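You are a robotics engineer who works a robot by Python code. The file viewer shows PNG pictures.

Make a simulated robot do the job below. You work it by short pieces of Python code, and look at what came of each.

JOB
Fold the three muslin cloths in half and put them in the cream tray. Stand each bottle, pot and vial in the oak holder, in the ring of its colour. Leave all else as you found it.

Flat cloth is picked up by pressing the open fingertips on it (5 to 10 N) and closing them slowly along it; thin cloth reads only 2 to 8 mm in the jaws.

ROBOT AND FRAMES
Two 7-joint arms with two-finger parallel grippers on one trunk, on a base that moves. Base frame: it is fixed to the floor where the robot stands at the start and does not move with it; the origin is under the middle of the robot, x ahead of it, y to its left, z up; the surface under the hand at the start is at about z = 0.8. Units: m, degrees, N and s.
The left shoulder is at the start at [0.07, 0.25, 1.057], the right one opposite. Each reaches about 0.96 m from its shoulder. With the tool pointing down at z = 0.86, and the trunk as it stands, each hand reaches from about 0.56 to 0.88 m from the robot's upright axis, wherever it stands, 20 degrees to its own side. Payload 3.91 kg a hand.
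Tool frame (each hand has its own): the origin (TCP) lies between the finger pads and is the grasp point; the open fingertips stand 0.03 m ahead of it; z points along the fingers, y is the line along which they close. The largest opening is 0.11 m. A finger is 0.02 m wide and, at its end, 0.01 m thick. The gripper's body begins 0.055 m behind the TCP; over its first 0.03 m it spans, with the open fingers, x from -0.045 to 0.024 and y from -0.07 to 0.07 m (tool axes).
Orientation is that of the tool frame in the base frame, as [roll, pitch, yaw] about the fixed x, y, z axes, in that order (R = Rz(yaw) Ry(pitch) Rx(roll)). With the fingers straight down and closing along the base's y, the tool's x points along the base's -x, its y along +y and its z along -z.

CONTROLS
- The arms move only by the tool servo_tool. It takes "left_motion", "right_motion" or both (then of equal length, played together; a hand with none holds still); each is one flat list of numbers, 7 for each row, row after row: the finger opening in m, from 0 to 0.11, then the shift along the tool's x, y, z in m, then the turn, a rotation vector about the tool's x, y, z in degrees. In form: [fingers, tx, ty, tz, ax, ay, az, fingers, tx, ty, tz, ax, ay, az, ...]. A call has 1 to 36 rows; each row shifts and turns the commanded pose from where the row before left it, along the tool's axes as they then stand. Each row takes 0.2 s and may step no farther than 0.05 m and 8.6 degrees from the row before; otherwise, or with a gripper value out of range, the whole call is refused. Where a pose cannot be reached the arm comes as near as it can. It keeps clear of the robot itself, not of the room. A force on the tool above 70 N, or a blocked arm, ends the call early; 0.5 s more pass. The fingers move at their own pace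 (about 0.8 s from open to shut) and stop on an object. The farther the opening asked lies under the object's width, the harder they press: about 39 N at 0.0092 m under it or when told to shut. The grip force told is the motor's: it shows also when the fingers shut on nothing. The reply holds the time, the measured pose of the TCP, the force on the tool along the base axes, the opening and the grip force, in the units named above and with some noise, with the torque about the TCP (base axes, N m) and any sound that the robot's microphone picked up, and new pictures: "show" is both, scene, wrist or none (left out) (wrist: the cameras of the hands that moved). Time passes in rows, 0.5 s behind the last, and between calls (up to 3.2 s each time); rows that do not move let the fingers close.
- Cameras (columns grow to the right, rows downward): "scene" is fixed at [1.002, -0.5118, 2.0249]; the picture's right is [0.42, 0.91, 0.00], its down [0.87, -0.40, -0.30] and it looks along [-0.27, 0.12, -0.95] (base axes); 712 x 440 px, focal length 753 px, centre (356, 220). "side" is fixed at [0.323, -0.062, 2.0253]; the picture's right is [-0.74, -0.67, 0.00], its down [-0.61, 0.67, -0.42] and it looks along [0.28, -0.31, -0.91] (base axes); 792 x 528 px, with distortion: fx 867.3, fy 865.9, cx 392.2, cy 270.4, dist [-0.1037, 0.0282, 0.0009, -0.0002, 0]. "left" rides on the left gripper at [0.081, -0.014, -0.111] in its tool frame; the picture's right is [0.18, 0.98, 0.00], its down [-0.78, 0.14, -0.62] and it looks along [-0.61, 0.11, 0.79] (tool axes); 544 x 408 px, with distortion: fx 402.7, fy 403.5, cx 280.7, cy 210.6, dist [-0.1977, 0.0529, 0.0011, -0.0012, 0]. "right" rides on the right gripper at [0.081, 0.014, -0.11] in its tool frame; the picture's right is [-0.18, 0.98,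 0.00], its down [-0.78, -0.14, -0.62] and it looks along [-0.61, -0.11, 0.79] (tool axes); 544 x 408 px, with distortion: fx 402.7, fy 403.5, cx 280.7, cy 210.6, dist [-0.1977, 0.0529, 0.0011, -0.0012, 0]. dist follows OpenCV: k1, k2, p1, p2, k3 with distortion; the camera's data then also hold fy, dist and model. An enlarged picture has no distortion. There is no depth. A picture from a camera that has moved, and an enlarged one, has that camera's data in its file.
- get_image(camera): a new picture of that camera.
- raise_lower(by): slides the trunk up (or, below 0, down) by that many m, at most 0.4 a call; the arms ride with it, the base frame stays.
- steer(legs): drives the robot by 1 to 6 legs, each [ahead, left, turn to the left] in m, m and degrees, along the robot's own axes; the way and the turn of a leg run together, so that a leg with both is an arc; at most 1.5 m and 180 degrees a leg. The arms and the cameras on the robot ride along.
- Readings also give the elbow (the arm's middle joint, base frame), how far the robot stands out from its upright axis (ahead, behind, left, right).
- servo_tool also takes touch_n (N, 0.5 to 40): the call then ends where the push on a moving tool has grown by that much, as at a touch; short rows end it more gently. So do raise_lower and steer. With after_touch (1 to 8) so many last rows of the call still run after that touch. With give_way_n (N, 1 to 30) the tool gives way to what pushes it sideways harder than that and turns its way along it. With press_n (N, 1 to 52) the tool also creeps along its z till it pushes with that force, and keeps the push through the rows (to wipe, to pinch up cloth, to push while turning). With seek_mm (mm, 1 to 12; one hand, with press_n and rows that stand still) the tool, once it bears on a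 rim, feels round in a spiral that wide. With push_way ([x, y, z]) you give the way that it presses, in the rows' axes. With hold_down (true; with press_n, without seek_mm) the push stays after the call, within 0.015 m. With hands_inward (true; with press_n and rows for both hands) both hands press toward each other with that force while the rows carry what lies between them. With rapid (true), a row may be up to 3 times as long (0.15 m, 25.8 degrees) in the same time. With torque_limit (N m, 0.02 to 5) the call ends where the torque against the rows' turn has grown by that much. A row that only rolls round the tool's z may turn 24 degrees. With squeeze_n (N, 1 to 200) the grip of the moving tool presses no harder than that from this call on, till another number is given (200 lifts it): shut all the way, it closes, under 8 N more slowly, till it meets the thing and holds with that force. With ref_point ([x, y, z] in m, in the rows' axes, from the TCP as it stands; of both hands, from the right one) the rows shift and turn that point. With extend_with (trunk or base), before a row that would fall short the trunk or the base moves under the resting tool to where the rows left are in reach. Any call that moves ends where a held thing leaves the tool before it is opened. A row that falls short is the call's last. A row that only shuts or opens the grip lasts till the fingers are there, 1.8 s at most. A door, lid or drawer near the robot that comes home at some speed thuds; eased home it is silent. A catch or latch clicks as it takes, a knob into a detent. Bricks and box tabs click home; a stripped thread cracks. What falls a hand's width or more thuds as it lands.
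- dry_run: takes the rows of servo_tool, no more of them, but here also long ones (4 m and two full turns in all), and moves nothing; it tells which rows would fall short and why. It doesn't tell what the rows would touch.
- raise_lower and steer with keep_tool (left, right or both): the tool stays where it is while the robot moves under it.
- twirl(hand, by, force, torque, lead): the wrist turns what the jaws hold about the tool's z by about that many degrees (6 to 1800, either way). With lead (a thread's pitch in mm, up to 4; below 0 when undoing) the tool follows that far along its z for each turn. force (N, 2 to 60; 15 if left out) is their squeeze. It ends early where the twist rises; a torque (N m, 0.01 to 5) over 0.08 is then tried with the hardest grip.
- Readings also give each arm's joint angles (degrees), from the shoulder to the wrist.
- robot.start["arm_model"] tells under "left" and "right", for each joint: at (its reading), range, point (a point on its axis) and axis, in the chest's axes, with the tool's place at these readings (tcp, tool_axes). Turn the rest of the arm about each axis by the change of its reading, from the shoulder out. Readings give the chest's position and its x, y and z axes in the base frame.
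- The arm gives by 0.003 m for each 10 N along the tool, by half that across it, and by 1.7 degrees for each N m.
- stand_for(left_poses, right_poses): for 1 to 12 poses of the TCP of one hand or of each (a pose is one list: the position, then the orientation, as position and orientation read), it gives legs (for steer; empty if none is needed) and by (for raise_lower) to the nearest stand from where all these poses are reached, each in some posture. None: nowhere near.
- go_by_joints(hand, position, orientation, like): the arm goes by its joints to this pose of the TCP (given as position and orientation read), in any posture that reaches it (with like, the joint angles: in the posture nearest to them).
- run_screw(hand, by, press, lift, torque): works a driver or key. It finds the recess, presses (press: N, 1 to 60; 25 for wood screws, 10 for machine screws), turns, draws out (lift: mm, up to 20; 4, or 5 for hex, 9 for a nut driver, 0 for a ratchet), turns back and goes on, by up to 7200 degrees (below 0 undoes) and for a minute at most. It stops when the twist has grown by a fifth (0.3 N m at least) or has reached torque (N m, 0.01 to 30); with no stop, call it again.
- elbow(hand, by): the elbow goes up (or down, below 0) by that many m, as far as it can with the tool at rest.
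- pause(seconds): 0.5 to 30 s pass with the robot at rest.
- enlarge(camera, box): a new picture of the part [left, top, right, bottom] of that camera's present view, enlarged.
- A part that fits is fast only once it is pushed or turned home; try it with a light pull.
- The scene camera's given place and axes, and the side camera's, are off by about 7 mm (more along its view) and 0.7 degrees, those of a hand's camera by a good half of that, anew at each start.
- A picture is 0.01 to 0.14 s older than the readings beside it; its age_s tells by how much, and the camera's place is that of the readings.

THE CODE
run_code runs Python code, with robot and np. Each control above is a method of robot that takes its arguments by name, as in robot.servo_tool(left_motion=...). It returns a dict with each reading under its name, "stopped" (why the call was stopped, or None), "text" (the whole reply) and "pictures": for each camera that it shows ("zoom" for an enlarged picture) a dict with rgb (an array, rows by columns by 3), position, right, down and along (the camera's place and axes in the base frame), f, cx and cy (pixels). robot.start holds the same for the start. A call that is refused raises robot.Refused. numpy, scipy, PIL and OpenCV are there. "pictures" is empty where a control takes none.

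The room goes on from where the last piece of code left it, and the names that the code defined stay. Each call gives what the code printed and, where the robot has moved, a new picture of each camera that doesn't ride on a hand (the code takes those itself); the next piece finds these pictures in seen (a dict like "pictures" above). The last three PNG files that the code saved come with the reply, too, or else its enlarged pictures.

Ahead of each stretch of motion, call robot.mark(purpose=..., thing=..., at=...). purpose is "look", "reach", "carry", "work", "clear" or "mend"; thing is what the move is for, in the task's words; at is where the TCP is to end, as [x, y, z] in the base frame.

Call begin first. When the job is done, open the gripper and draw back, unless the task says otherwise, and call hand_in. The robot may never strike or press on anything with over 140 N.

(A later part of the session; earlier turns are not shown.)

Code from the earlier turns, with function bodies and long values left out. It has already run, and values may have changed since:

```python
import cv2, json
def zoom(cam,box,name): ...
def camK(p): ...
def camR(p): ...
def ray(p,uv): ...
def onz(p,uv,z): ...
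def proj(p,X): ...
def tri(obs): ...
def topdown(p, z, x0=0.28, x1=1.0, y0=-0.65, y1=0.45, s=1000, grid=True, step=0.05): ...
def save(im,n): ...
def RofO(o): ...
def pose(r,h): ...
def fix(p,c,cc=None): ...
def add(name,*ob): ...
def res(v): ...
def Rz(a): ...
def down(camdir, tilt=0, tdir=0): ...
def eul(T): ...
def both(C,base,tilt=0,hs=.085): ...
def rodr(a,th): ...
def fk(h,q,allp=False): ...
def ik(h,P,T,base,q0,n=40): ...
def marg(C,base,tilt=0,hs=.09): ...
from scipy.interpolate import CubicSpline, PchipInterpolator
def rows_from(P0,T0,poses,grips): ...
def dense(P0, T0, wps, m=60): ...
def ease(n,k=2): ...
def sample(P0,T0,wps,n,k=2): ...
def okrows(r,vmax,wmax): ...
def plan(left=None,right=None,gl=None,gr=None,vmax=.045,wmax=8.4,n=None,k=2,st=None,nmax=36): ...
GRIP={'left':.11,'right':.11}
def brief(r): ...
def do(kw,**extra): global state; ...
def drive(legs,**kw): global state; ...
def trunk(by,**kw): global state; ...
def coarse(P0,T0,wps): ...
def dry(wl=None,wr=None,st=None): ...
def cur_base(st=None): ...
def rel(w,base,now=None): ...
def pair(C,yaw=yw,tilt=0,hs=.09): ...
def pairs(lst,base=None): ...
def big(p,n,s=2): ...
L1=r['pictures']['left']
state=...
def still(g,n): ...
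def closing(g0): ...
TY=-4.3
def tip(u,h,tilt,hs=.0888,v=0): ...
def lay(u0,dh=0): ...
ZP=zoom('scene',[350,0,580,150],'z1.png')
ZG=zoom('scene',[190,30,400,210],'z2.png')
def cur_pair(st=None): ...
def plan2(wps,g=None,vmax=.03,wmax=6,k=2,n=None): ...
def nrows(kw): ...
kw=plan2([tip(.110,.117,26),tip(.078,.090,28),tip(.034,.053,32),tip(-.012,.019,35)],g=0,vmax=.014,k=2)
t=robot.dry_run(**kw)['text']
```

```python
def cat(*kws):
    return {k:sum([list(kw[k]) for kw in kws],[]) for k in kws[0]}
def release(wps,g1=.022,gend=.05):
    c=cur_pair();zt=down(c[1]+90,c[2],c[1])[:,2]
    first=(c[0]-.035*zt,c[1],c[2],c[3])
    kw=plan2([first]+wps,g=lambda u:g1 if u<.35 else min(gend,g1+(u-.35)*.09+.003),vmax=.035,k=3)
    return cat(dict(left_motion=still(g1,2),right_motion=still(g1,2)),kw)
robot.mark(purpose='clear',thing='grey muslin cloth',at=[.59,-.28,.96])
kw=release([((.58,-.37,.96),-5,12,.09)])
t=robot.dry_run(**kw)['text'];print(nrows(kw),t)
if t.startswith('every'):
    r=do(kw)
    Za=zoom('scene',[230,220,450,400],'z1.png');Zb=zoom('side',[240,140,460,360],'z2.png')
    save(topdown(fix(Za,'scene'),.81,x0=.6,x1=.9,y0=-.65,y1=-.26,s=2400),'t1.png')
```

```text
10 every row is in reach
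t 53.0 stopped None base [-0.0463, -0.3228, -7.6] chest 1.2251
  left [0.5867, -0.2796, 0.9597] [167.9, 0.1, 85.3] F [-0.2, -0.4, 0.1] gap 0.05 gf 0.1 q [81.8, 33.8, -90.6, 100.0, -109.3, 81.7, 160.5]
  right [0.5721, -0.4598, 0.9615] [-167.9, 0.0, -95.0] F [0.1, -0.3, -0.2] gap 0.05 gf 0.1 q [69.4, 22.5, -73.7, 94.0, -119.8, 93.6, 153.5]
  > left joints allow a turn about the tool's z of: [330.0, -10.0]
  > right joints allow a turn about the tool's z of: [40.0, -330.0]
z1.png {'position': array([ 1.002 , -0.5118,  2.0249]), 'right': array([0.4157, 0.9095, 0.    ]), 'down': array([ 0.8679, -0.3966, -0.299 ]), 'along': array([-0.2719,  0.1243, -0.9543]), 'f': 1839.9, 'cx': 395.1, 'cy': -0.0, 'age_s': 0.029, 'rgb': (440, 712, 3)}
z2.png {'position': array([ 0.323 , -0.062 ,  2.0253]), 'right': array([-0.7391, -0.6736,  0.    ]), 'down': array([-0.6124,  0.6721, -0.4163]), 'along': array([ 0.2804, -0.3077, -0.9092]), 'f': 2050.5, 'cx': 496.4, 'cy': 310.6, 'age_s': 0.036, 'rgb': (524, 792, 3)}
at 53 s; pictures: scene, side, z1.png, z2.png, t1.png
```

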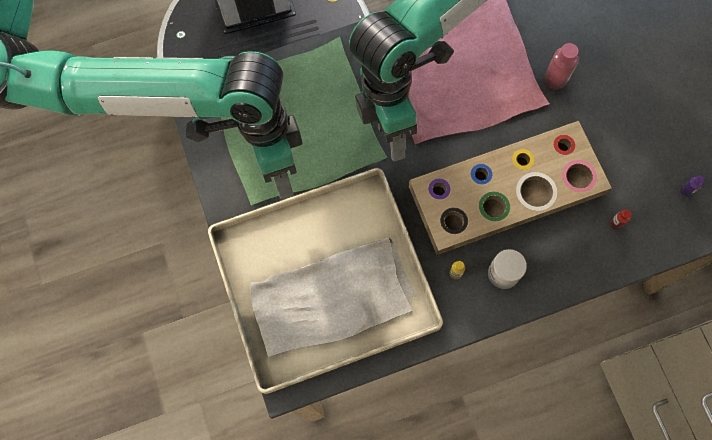

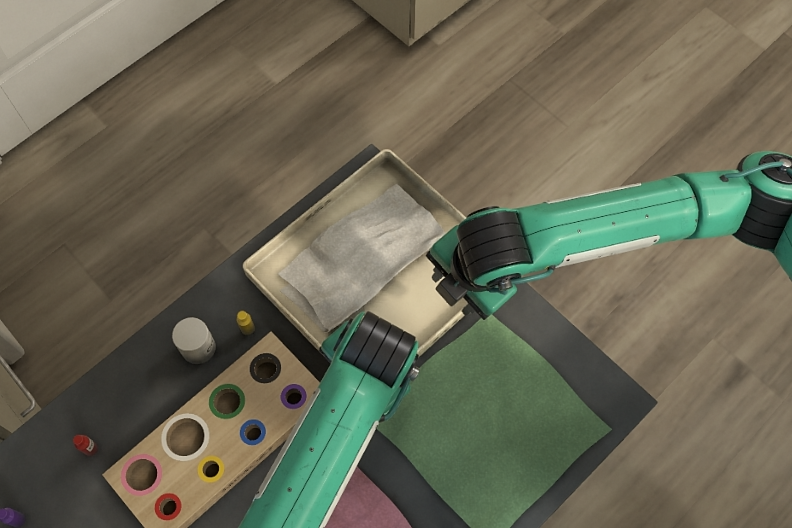

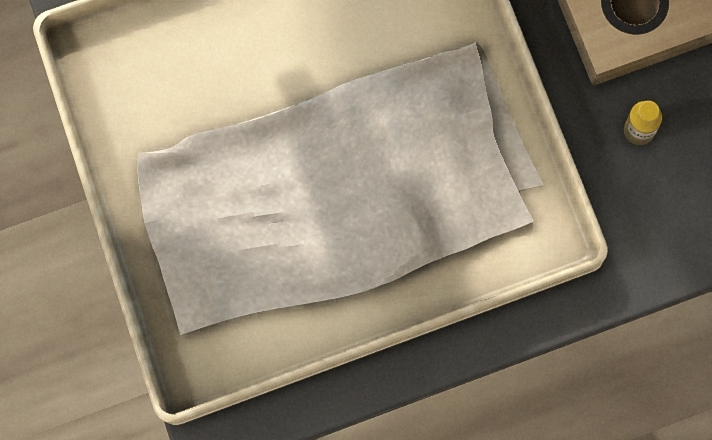

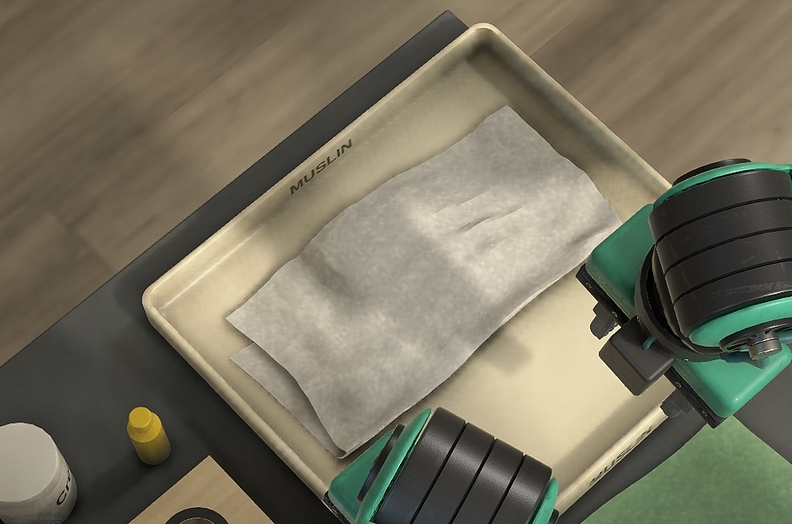

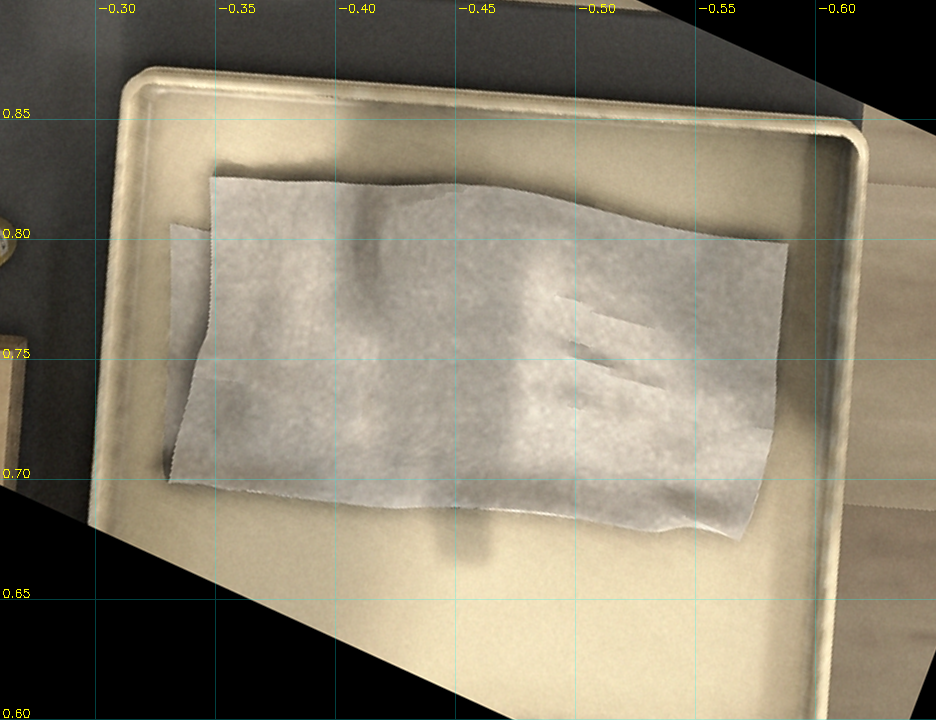

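```python
PC=np.array([.4565,-.0795]);PY=-7.3
robot.mark(purpose='reach',thing='pink muslin cloth',at=list(pair((*PC,.832),PY)[0][0]))
kw=plan2([((.475,-.16,.955),-7,2,.09),((*PC,.915),PY,0,.09)],g=.05,vmax=.04,k=2)
t=robot.dry_run(**kw)['text'];print(nrows(kw),t)
def edges(p,cam,C,yaw,name,z=.803,half=.16,s=2200):
    q=fix(p,cam);n=int(2*half*s)
    u=half-(np.arange(n)+.5)/s;U,V=np.meshgrid(u,u,indexing='ij')
    P=np.array([*C,z])+U.reshape(-1,1)*(Rz(yaw)@[1,0,0])+V.reshape(-1,1)*(Rz(yaw)@[0,1,0])
    uv=proj(q,P).astype(np.float32);c=(P-q['position'])@camR(q).T
    uv[(c[:,2]<.01)|((c[:,0]**2+c[:,1]**2)>1.3*c[:,2]**2)]=-10
    im=np.ascontiguousarray(cv2.remap(q['rgb'],uv[:,0].reshape(n,n),uv[:,1].reshape(n,n),cv2.INTER_CUBIC))
    for a in(-.125,0,.125):
        k=int((half-a)*s);cv2.line(im,(0,k),(n,k),(0,255,255),1)
    for a in(-.125,-.09,.09,.125):
        k=int((half-a)*s);cv2.line(im,(k,0),(k,n),(0,255,255),1)
    return im
if t.startswith('every'):
    r=do(kw,show='wrist')
    save(np.hstack([edges(r['pictures'][h],h,PC,PY,'') for h in('left','right')]),'t1.png')
```

```text
10 every row is in reach
t 56.0 stopped None base [-0.0463, -0.3228, -7.5] chest 1.2251
  left [0.4692, 0.0096, 0.9149] [179.8, 0.0, 82.6] F [-0.1, 0.0, 0.0] gap 0.05 gf 0.0 q [76.5, 75.0, -93.7, 117.5, -101.4, 76.7, 134.0]
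  right [0.4454, -0.169, 0.9145] [-180.0, 0.2, -97.1] F [-0.1, -0.3, -0.2] gap 0.05 gf 0.0 q [58.7, -12.9, -74.3, 79.0, -125.6, 103.5, 172.7]
  > left joints allow a turn about the tool's z of: [300.0, -40.0]
  > right joints allow a turn about the tool's z of: [0.0, -350.0]
at 56 s; pictures: scene, side, t1.png
```

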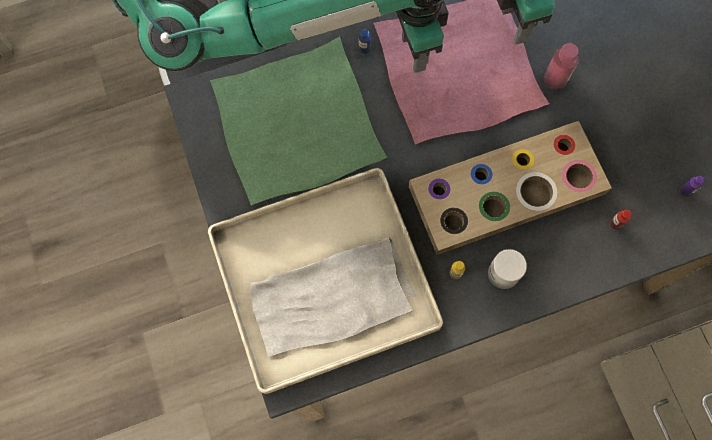

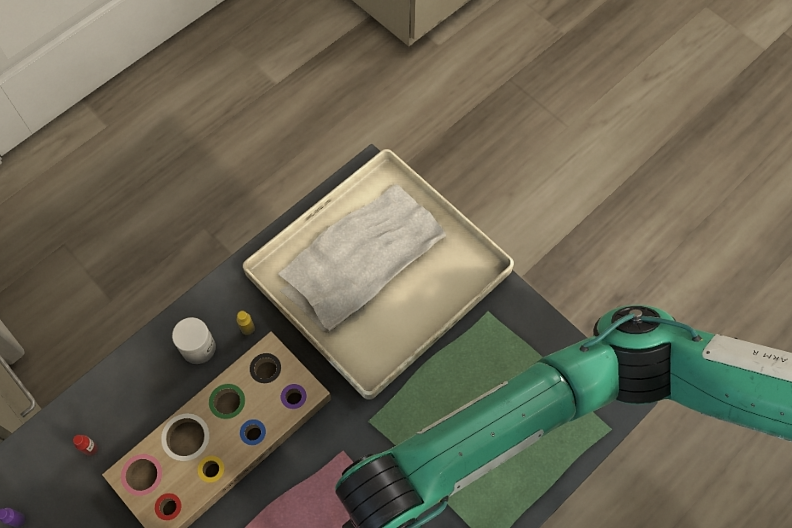

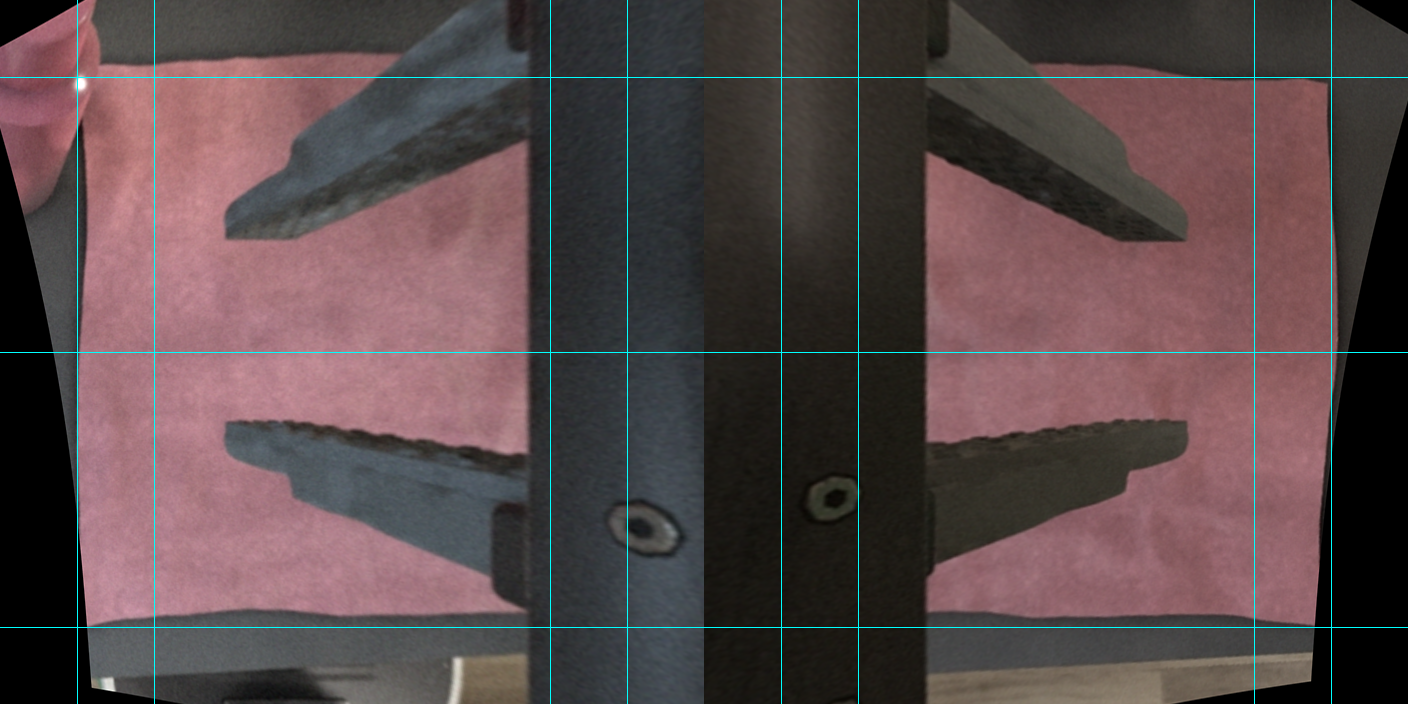

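```python
PC2=PC+.0045*(Rz(PY)@[1,0,0])[:2];PY2=-7.9
kw=plan2([((*PC2,.840),PY2,0,.09)],g=.05,vmax=.025,k=1)
t=robot.dry_run(**kw)['text'];print(nrows(kw),t)
def mom(r):
    for h in('left','right'):
        P,T=pose(r,h);print(h,'F tool',T.T@r[h+'_contact_force'],'M tool',T.T@r[h+'_moment'])
if t.startswith('every'):
    r=do(kw);mom(r)
    robot.mark(purpose='work',thing='pink muslin cloth',at=list(pair((*PC2,.831),PY2)[0][0]))
    r=do(dict(left_motion=still(.05,7),right_motion=still(.05,7)),press_n=8);mom(r)
```

```text
4 every row is in reach
t 57.4 stopped None base [-0.0462, -0.3228, -7.6] chest 1.2251
  left [0.4729, 0.0088, 0.8392] [-179.7, -0.1, 82.1] F [-0.3, -0.2, 0.3] gap 0.05 gf 0.1 q [69.3, 71.0, -96.2, 111.8, -106.8, 69.1, 133.8]
  right [0.4481, -0.1693, 0.8402] [179.8, 0.0, -98.2] F [0.1, -0.1, -0.2] gap 0.05 gf 0.0 q [54.4, -12.5, -78.5, 73.5, -129.0, 96.2, 170.7]
  > left joints allow a turn about the tool's z of: [300.0, -40.0]
  > right joints allow a turn about the tool's z of: [0.0, -350.0]
left F tool [-0.2388 -0.2712 -0.299 ] M tool [-0.044   0.0465 -0.0003]
right F tool [ 0.0847 -0.1139  0.1996] M tool [-0.0128 -0.0184 -0.0001]
t 59.1 stopped None base [-0.0463, -0.3228, -7.6] chest 1.2251
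  left [0.4728, 0.0092, 0.8319] [-179.8, -0.2, 82.1] F [-2.6, 1.3, 9.1] gap 0.0496 gf 0.1 q [68.4, 70.5, -96.3, 110.9, -107.4, 68.3, 133.7]
  right [0.4479, -0.1687, 0.8286] [179.6, 0.2, -98.1] F [-0.1, -1.9, 8.6] gap 0.05 gf 0.0 q [53.8, -12.7, -79.0, 71.8, -129.3, 94.8, 169.9]
  > left joints allow a turn about the tool's z of: [300.0, -40.0]
  > right joints allow a turn about the tool's z of: [10.0, -350.0]
left F tool [ 0.9621 -2.7857 -9.087 ] M tool [-0.0031  0.051   0.0198]
right F tool [ 1.8651 -0.1086 -8.6075] M tool [-0.167   0.034  -0.0192]
at 59 s; pictures: scene, side
```

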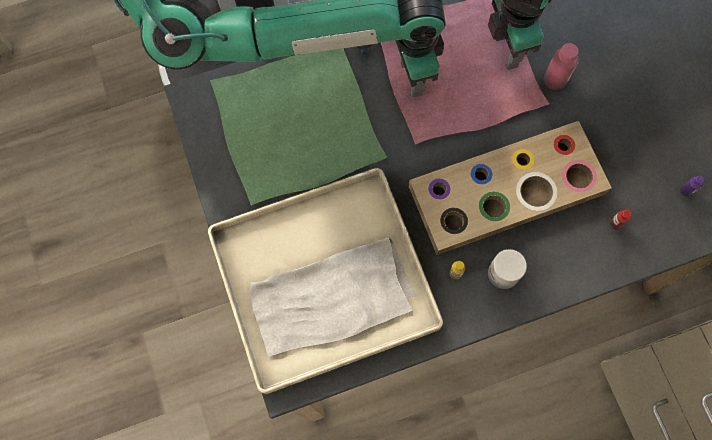

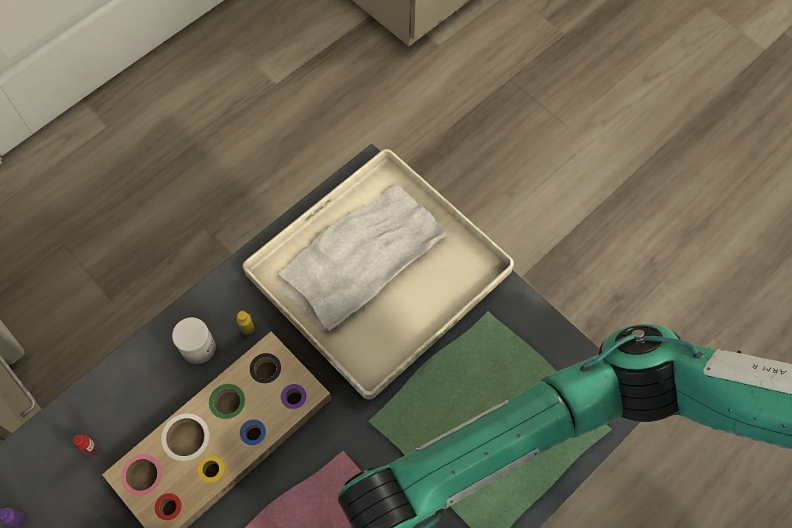

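```python
def level(a): return [.05,0,.03*np.radians(a),0,a,0,0]
r=do(dict(left_motion=level(0)+still(.05,1)+closing(.05),right_motion=level(-.4)+still(.05,1)+closing(.05)),press_n=8,show='wrist');mom(r)
save(np.hstack([edges(r['pictures'][h],h,PC2,PY2,'') for h in('left','right')]),'t1.png')
ZP2=zoom('scene',[350,0,580,150],'z1.png')
save(edges(ZP2,'scene',PC2,PY2,''),'t2.png')
```

```text
t 68.7 stopped None base [-0.0463, -0.3228, -7.6] chest 1.2251
  left [0.4717, 0.0086, 0.832] [180.0, -0.2, 81.9] F [-2.1, 1.0, 8.0] gap 0.0056 gf 4.5 q [68.3, 70.6, -96.2, 111.2, -107.6, 68.2, 133.9]
  right [0.4479, -0.1686, 0.8287] [179.5, 0.2, -97.7] F [0.6, 0.3, 7.7] gap 0.008 gf 10.5 q [53.8, -12.6, -79.1, 72.0, -129.1, 94.8, 169.5]
  > left joints allow a turn about the tool's z of: [300.0, -40.0]
  > right joints allow a turn about the tool's z of: [10.0, -350.0]
left F tool [ 0.7221 -2.22   -7.9975] M tool [0.0579 0.0524 0.0102]
right F tool [-0.4046 -0.4872 -7.7032] M tool [-0.0081 -0.0593 -0.0205]
z1.png {'position': array([ 1.002 , -0.5118,  2.0249]), 'right': array([0.4157, 0.9095, 0.    ]), 'down': array([ 0.8679, -0.3966, -0.299 ]), 'along': array([-0.2719,  0.1243, -0.9543]), 'f': 2207.9, 'cx': 36.3, 'cy': 645.3, 'age_s': 0.032, 'rgb': (440, 712, 3)}
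at 69 s; pictures: scene, side, t1.png, z1.png, t2.png
```

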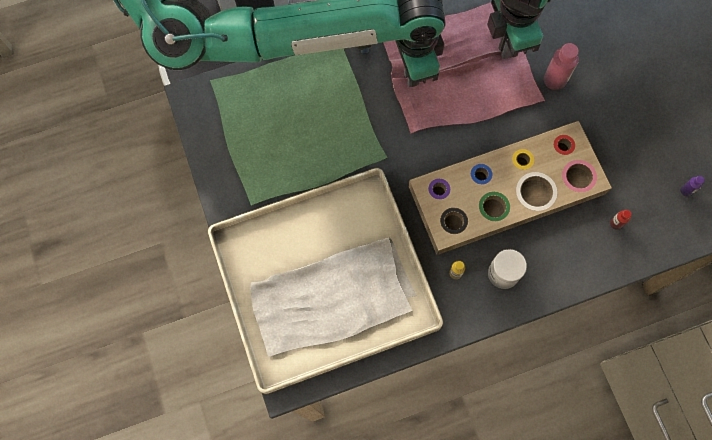

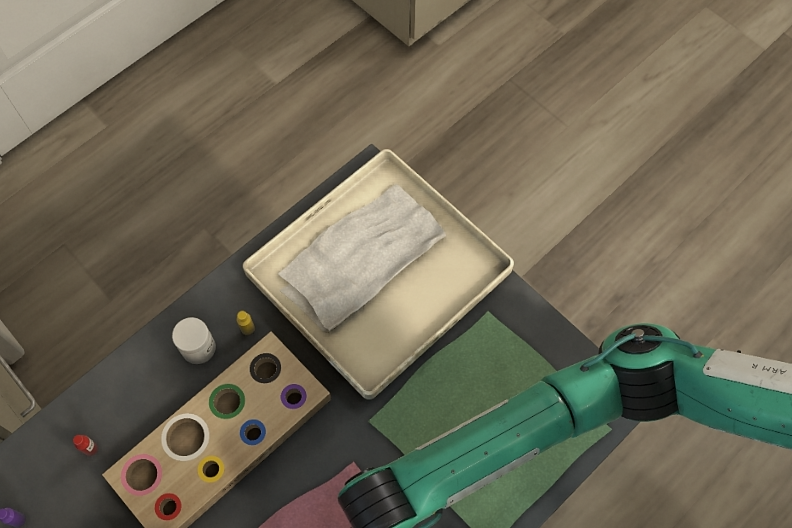

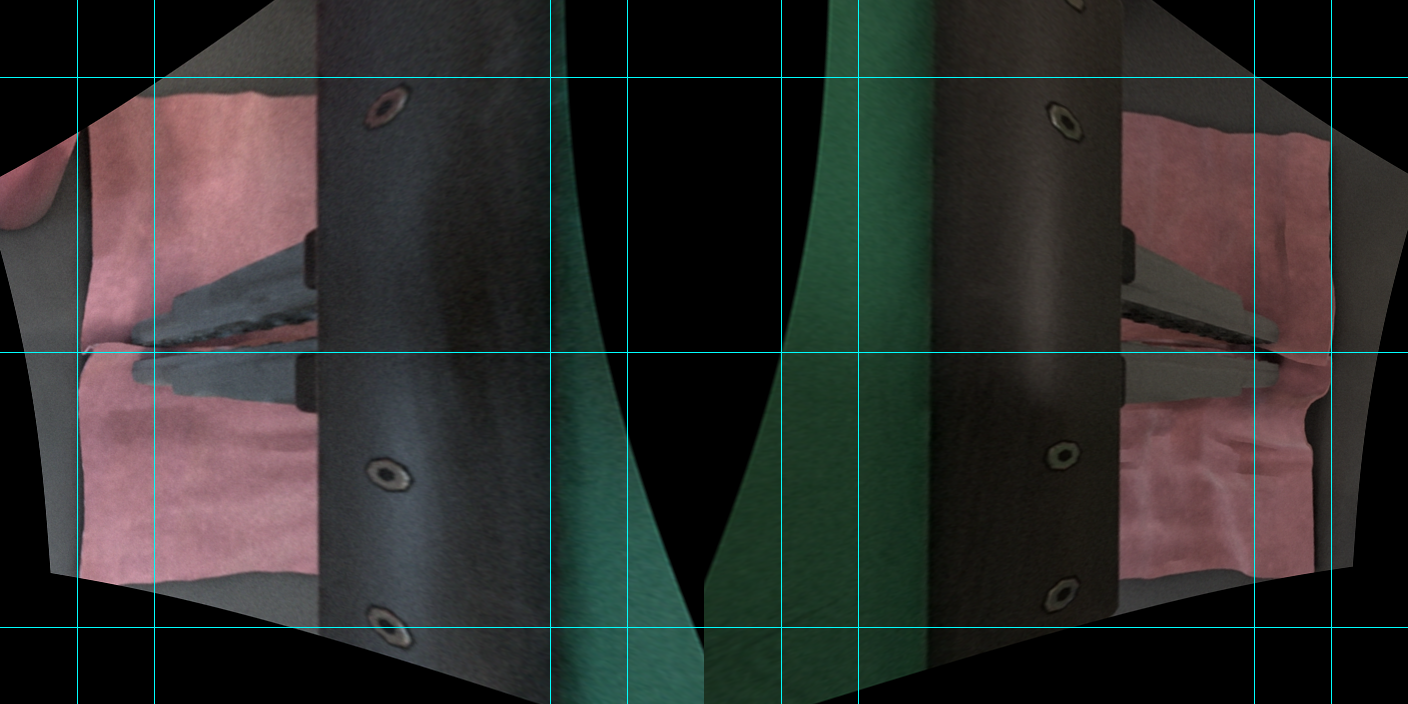

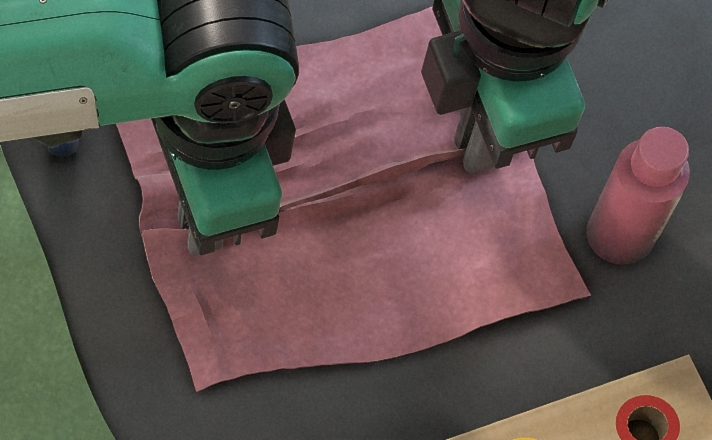

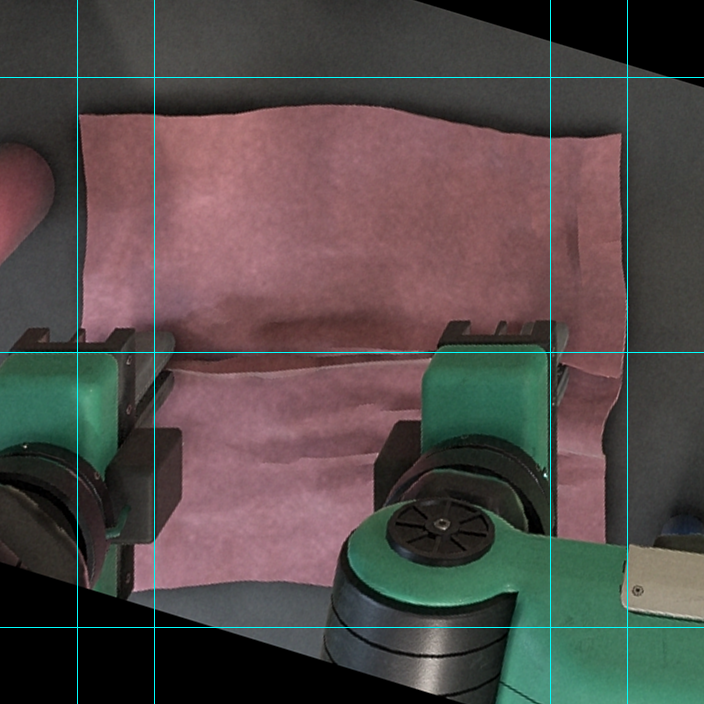

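```python
print(r['text'])
r=do(dict(left_motion=still(0,2),right_motion=still(0,2)),show='wrist');mom(r)
big(r['pictures']['left'],'left.png');big(r['pictures']['right'],'right.png')
```

```text
clock: 68.7
left_position: [0.4717, 0.0086, 0.832]
left_orientation: [180.0, -0.2, 81.9]
left_contact_force: [-2.1, 1.0, 8.0]
left_mean force: [-1.87, 0.64, 7.98]
left_moment: [0.06, 0.05, -0.01]
left_finger_gap: 0.0056
left_grip_force: 4.5
left_joint angles: [68.3, 70.6, -96.2, 111.2, -107.6, 68.2, 133.9]
left_elbow: [0.2431, 0.2629, 1.167]
right_position: [0.4479, -0.1686, 0.8287]
right_orientation: [179.5, 0.2, -97.7]
right_contact_force: [0.6, 0.3, 7.7]
right_mean force: [0.41, 0.02, 7.78]
right_moment: [0.06, 0.0, 0.02]
right_finger_gap: 0.008
right_grip_force: 10.5
right_joint angles: [53.8, -12.6, -79.1, 72.0, -129.1, 94.8, 169.5]
right_elbow: [0.3169, -0.5172, 1.0011]
left joints allow a turn about the tool's z of: [300.0, -40.0]
right joints allow a turn about the tool's z of: [10.0, -350.0]
trunk travel left (down, up): [-0.661, 0.279]
robot x, y, heading: [-0.0463, -0.3228, -7.6]
stands out: [0.53, 0.29, 0.7, 0.32]
chest position: [-0.0422, -0.3234, 1.2251]
chest axes: [[0.9915, -0.1297, -0.002], [0.1297, 0.9916, -0.0018], [0.0023, 0.0015, 1.0]]
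t 69.2 stopped None base [-0.0463, -0.3228, -7.6] chest 1.2251
  left [0.4717, 0.0086, 0.832] [180.0, -0.2, 81.9] F [-1.9, 1.0, 8.1] gap 0.0056 gf 4.2 q [68.3, 70.6, -96.2, 111.2, -107.6, 68.2, 133.9]
  right [0.4479, -0.1686, 0.8287] [179.5, 0.2, -97.7] F [0.7, 0.5, 7.9] gap 0.008 gf 9.3 q [53.8, -12.6, -79.1, 72.0, -129.1, 94.8, 169.5]
  > left joints allow a turn about the tool's z of: [300.0, -40.0]
  > right joints allow a turn about the tool's z of: [10.0, -350.0]
left F tool [ 0.7506 -2.0219 -8.0974] M tool [0.0792 0.0594 0.0003]
right F tool [-0.6169 -0.5578 -7.9031] M tool [-0.0054 -0.0395 -0.0203]
at 69 s; pictures: scene, side, left.png, right.png
```

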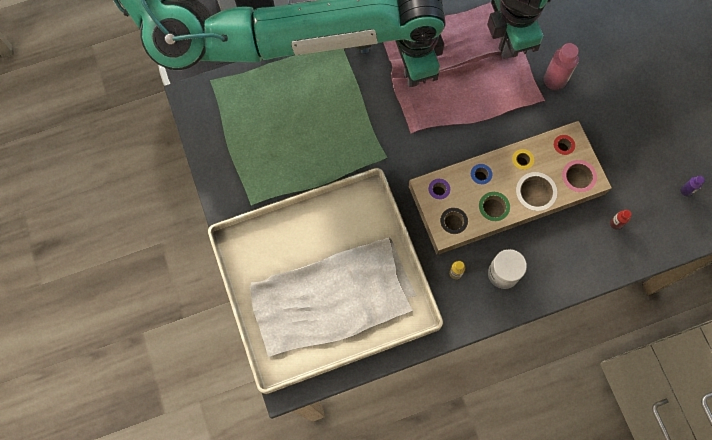

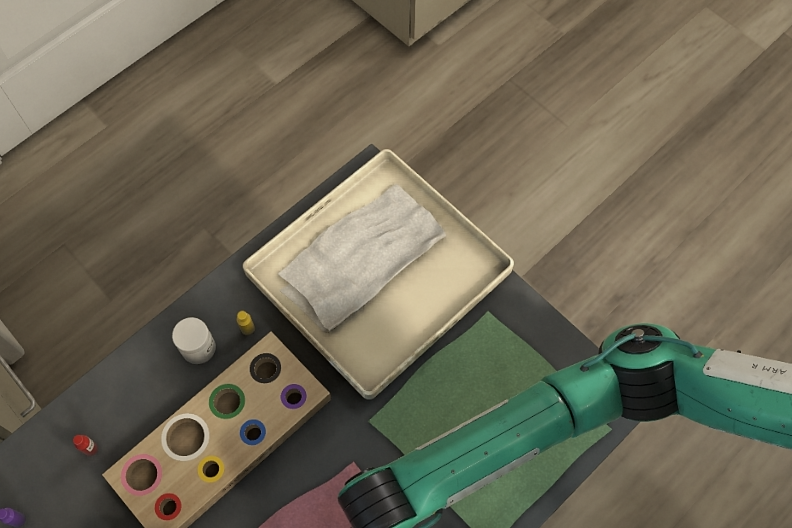

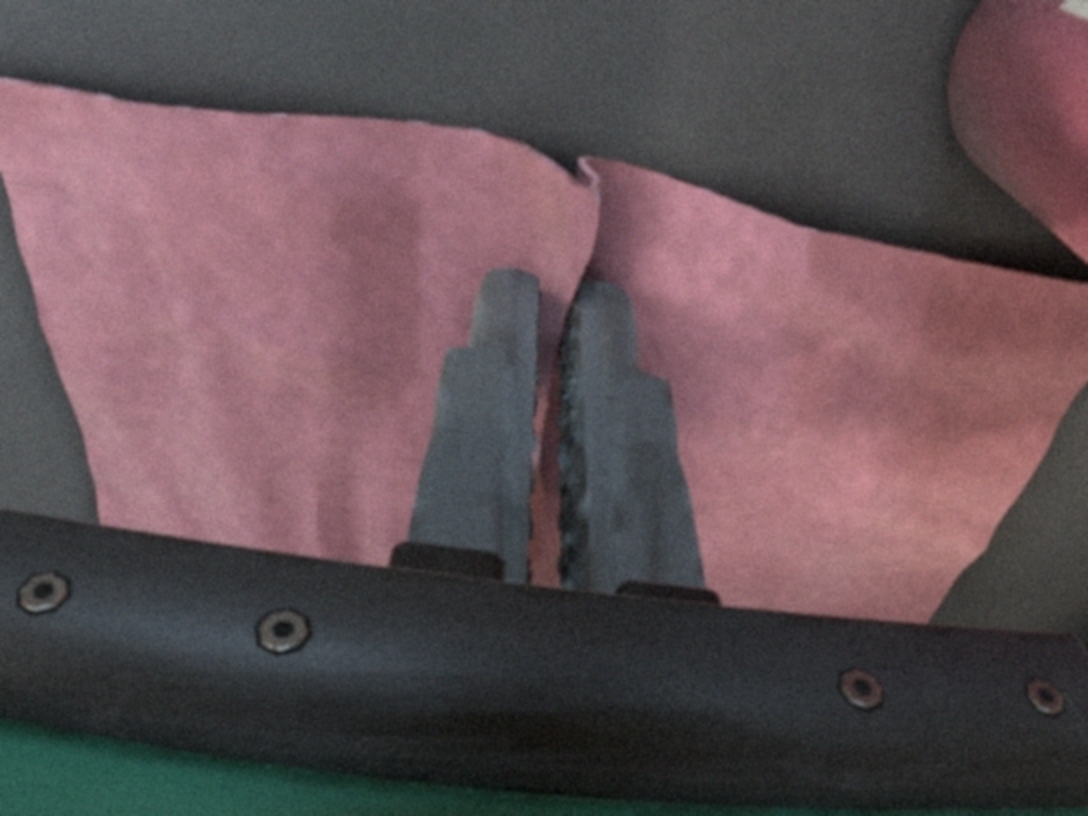

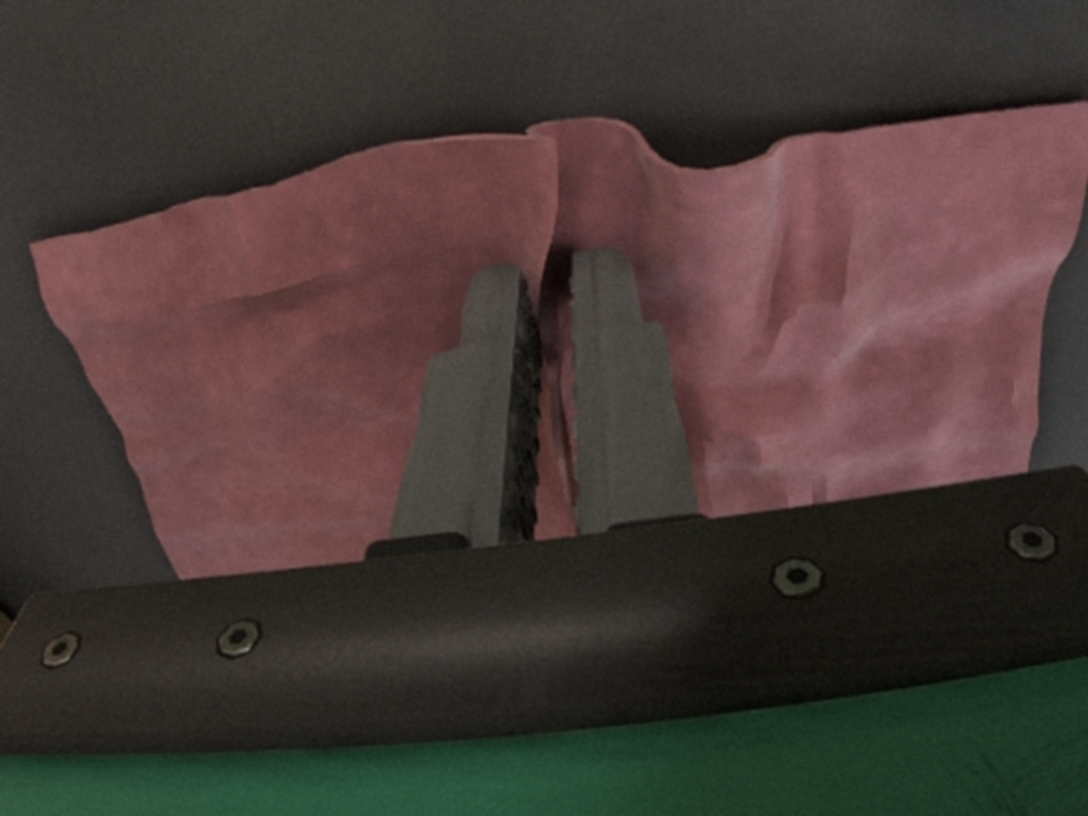

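```python
c=cur_pair();print(c)
kw=plan2([((*c[0][:2],.885),c[1]+.5,0,.0892)],g=0,vmax=.016,k=1)
t=robot.dry_run(**kw)['text'];print(nrows(kw),t)
r=do(kw,show='wrist')
big(r['pictures']['left'],'left.png');big(r['pictures']['right'],'right.png')
```

```text
(array([ 0.4598, -0.08  ,  0.8303]), np.float64(-7.649702867733312), np.float64(-0.249127732773116), np.float64(0.08941080751229126))
5 every row is in reach
t 70.7 stopped None base [-0.0463, -0.3228, -7.6] chest 1.2251
  left [0.4726, 0.0092, 0.8816] [-179.7, 0.2, 83.2] F [-0.2, 0.0, -0.3] gap 0.002 gf 39.1 q [71.6, 73.2, -92.8, 114.8, -103.6, 73.9, 134.3]
  right [0.4496, -0.1689, 0.8805] [179.7, -0.4, -97.7] F [0.2, -0.2, -0.6] gap 0.0024 gf 38.7 q [57.2, -12.9, -76.4, 75.7, -126.7, 100.3, 171.6]
  > left joints allow a turn about the tool's z of: [300.0, -40.0]
  > right joints allow a turn about the tool's z of: [0.0, -350.0]
at 71 s; pictures: scene, side, left.png, right.png
```

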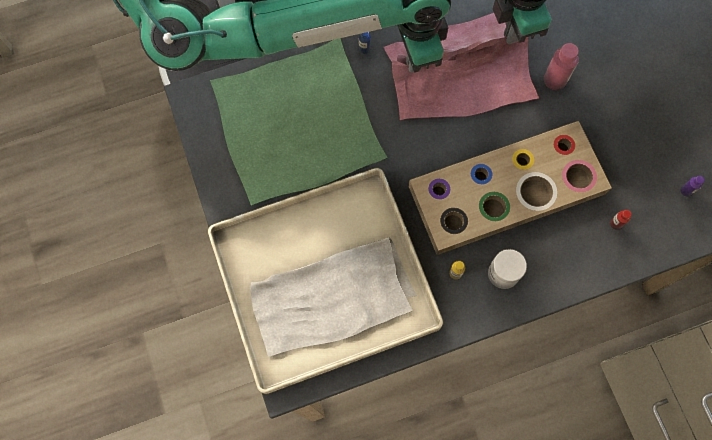

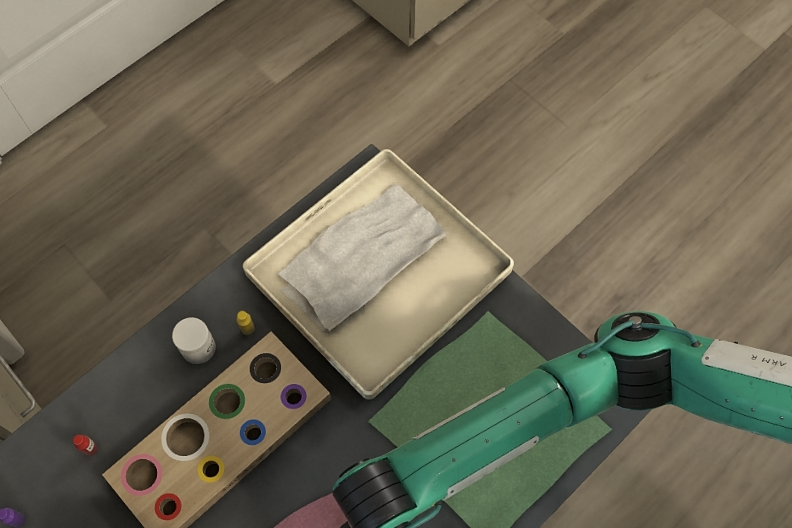

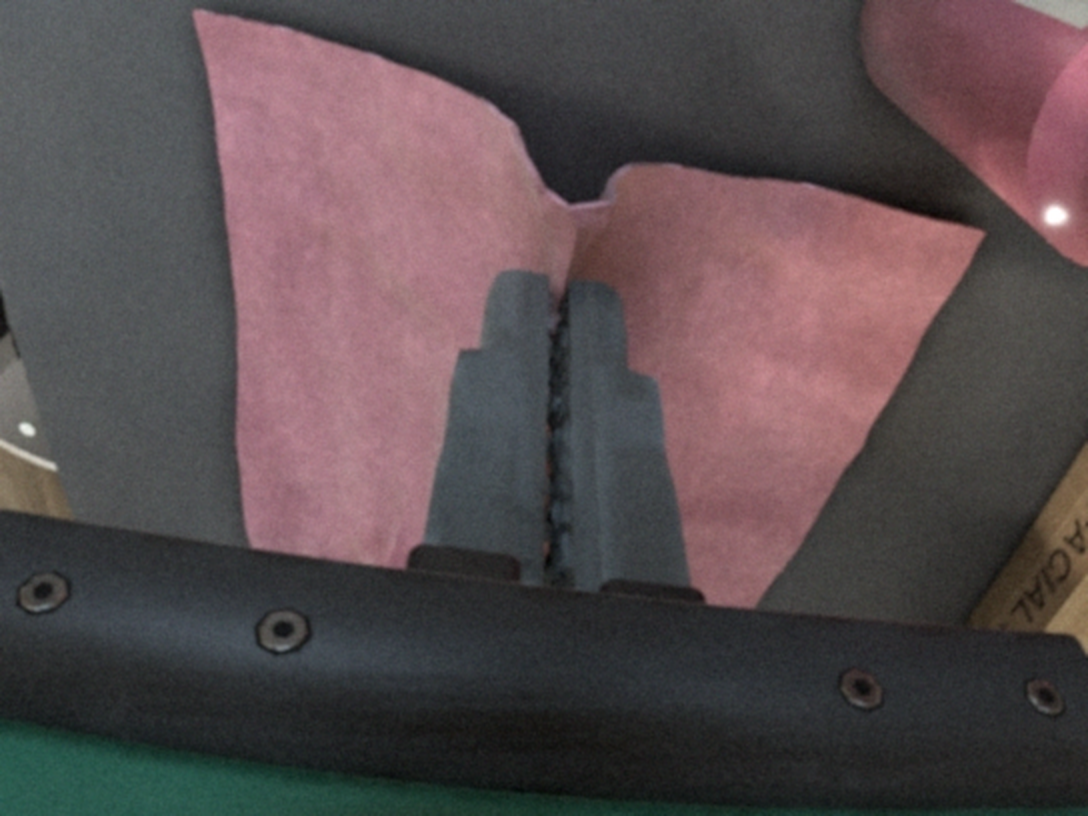

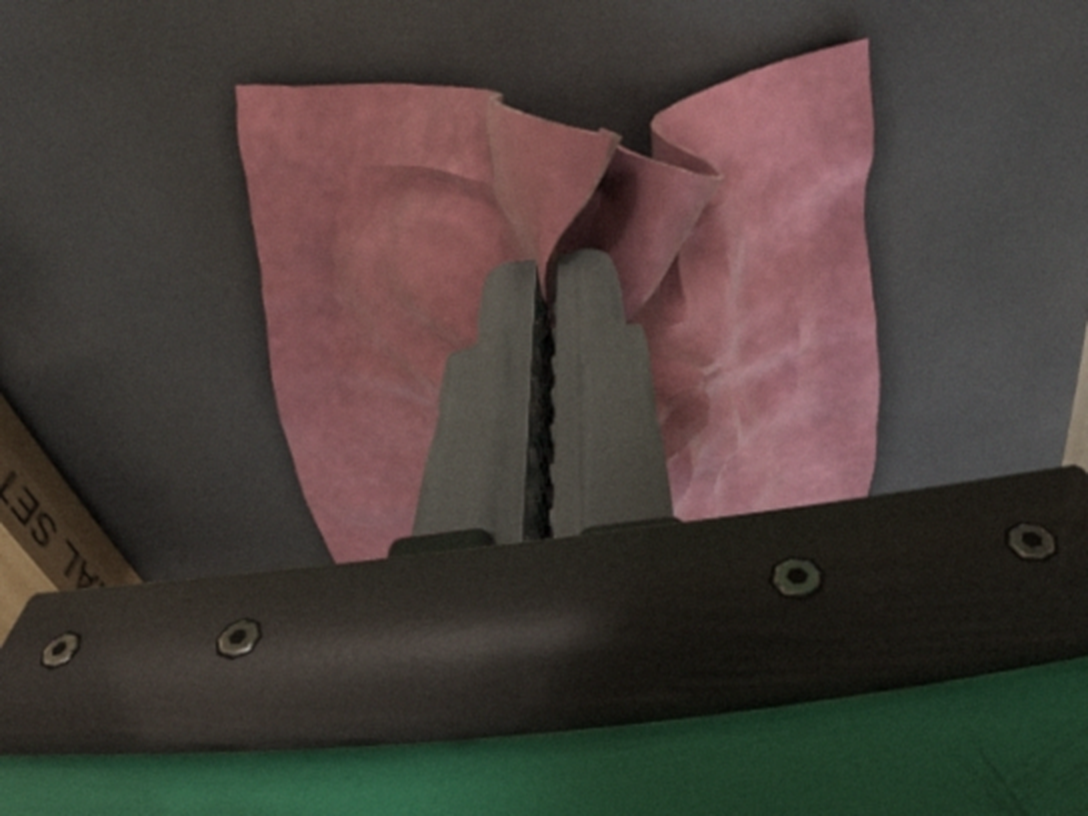

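```python
robot.mark(purpose='carry',thing='pink muslin cloth',at=list(pair(*tip(-.053,.021,35))[0][0]))
c=cur_pair()
kw=plan2([((c[0][0]+.005,c[0][1]-.005,.945),-5.5,0,.0889),((.49,-.15,.99),-4.5,2,.0888),((.555,-.36,1.0),TY,6,.0888),((.65,-.45,1.0),TY,13,.0888),tip(.08,.15,22)],g=0,vmax=.033,k=3)
t=robot.dry_run(**kw)['text'];print(nrows(kw),t)
if t.startswith('every'):
    r=do(kw,show='wrist')
    big(r['pictures']['left'],'left.png');big(r['pictures']['right'],'right.png')
    Za=zoom('scene',[190,200,460,400],'z1.png')
```

```text
23 every row is in reach
t 76.3 stopped None base [-0.0462, -0.3228, -7.6] chest 1.2246
  left [0.7918, -0.3759, 0.9841] [158.0, -0.1, 85.4] F [0.1, 0.0, 0.0] gap 0.002 gf 39.3 q [84.3, 7.6, -88.2, 48.6, -111.1, 71.2, 137.0]
  right [0.7801, -0.5506, 0.9835] [-157.6, 0.2, -94.0] F [0.0, -0.2, -0.3] gap 0.0024 gf 39.0 q [75.4, 11.9, -66.5, 50.7, -125.8, 76.5, 121.9]
  > left joints allow a turn about the tool's z of: [310.0, -40.0]
  > right joints allow a turn about the tool's z of: [60.0, -290.0]
z1.png {'position': array([ 1.002 , -0.5118,  2.0249]), 'right': array([0.4157, 0.9095, 0.    ]), 'down': array([ 0.8679, -0.3966, -0.299 ]), 'along': array([-0.2719,  0.1243, -0.9543]), 'f': 1655.9, 'cx': 424.2, 'cy': 44.0, 'age_s': 0.042, 'rgb': (440, 712, 3)}
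at 77 s; pictures: scene, side, left.png, right.png, z1.png
```

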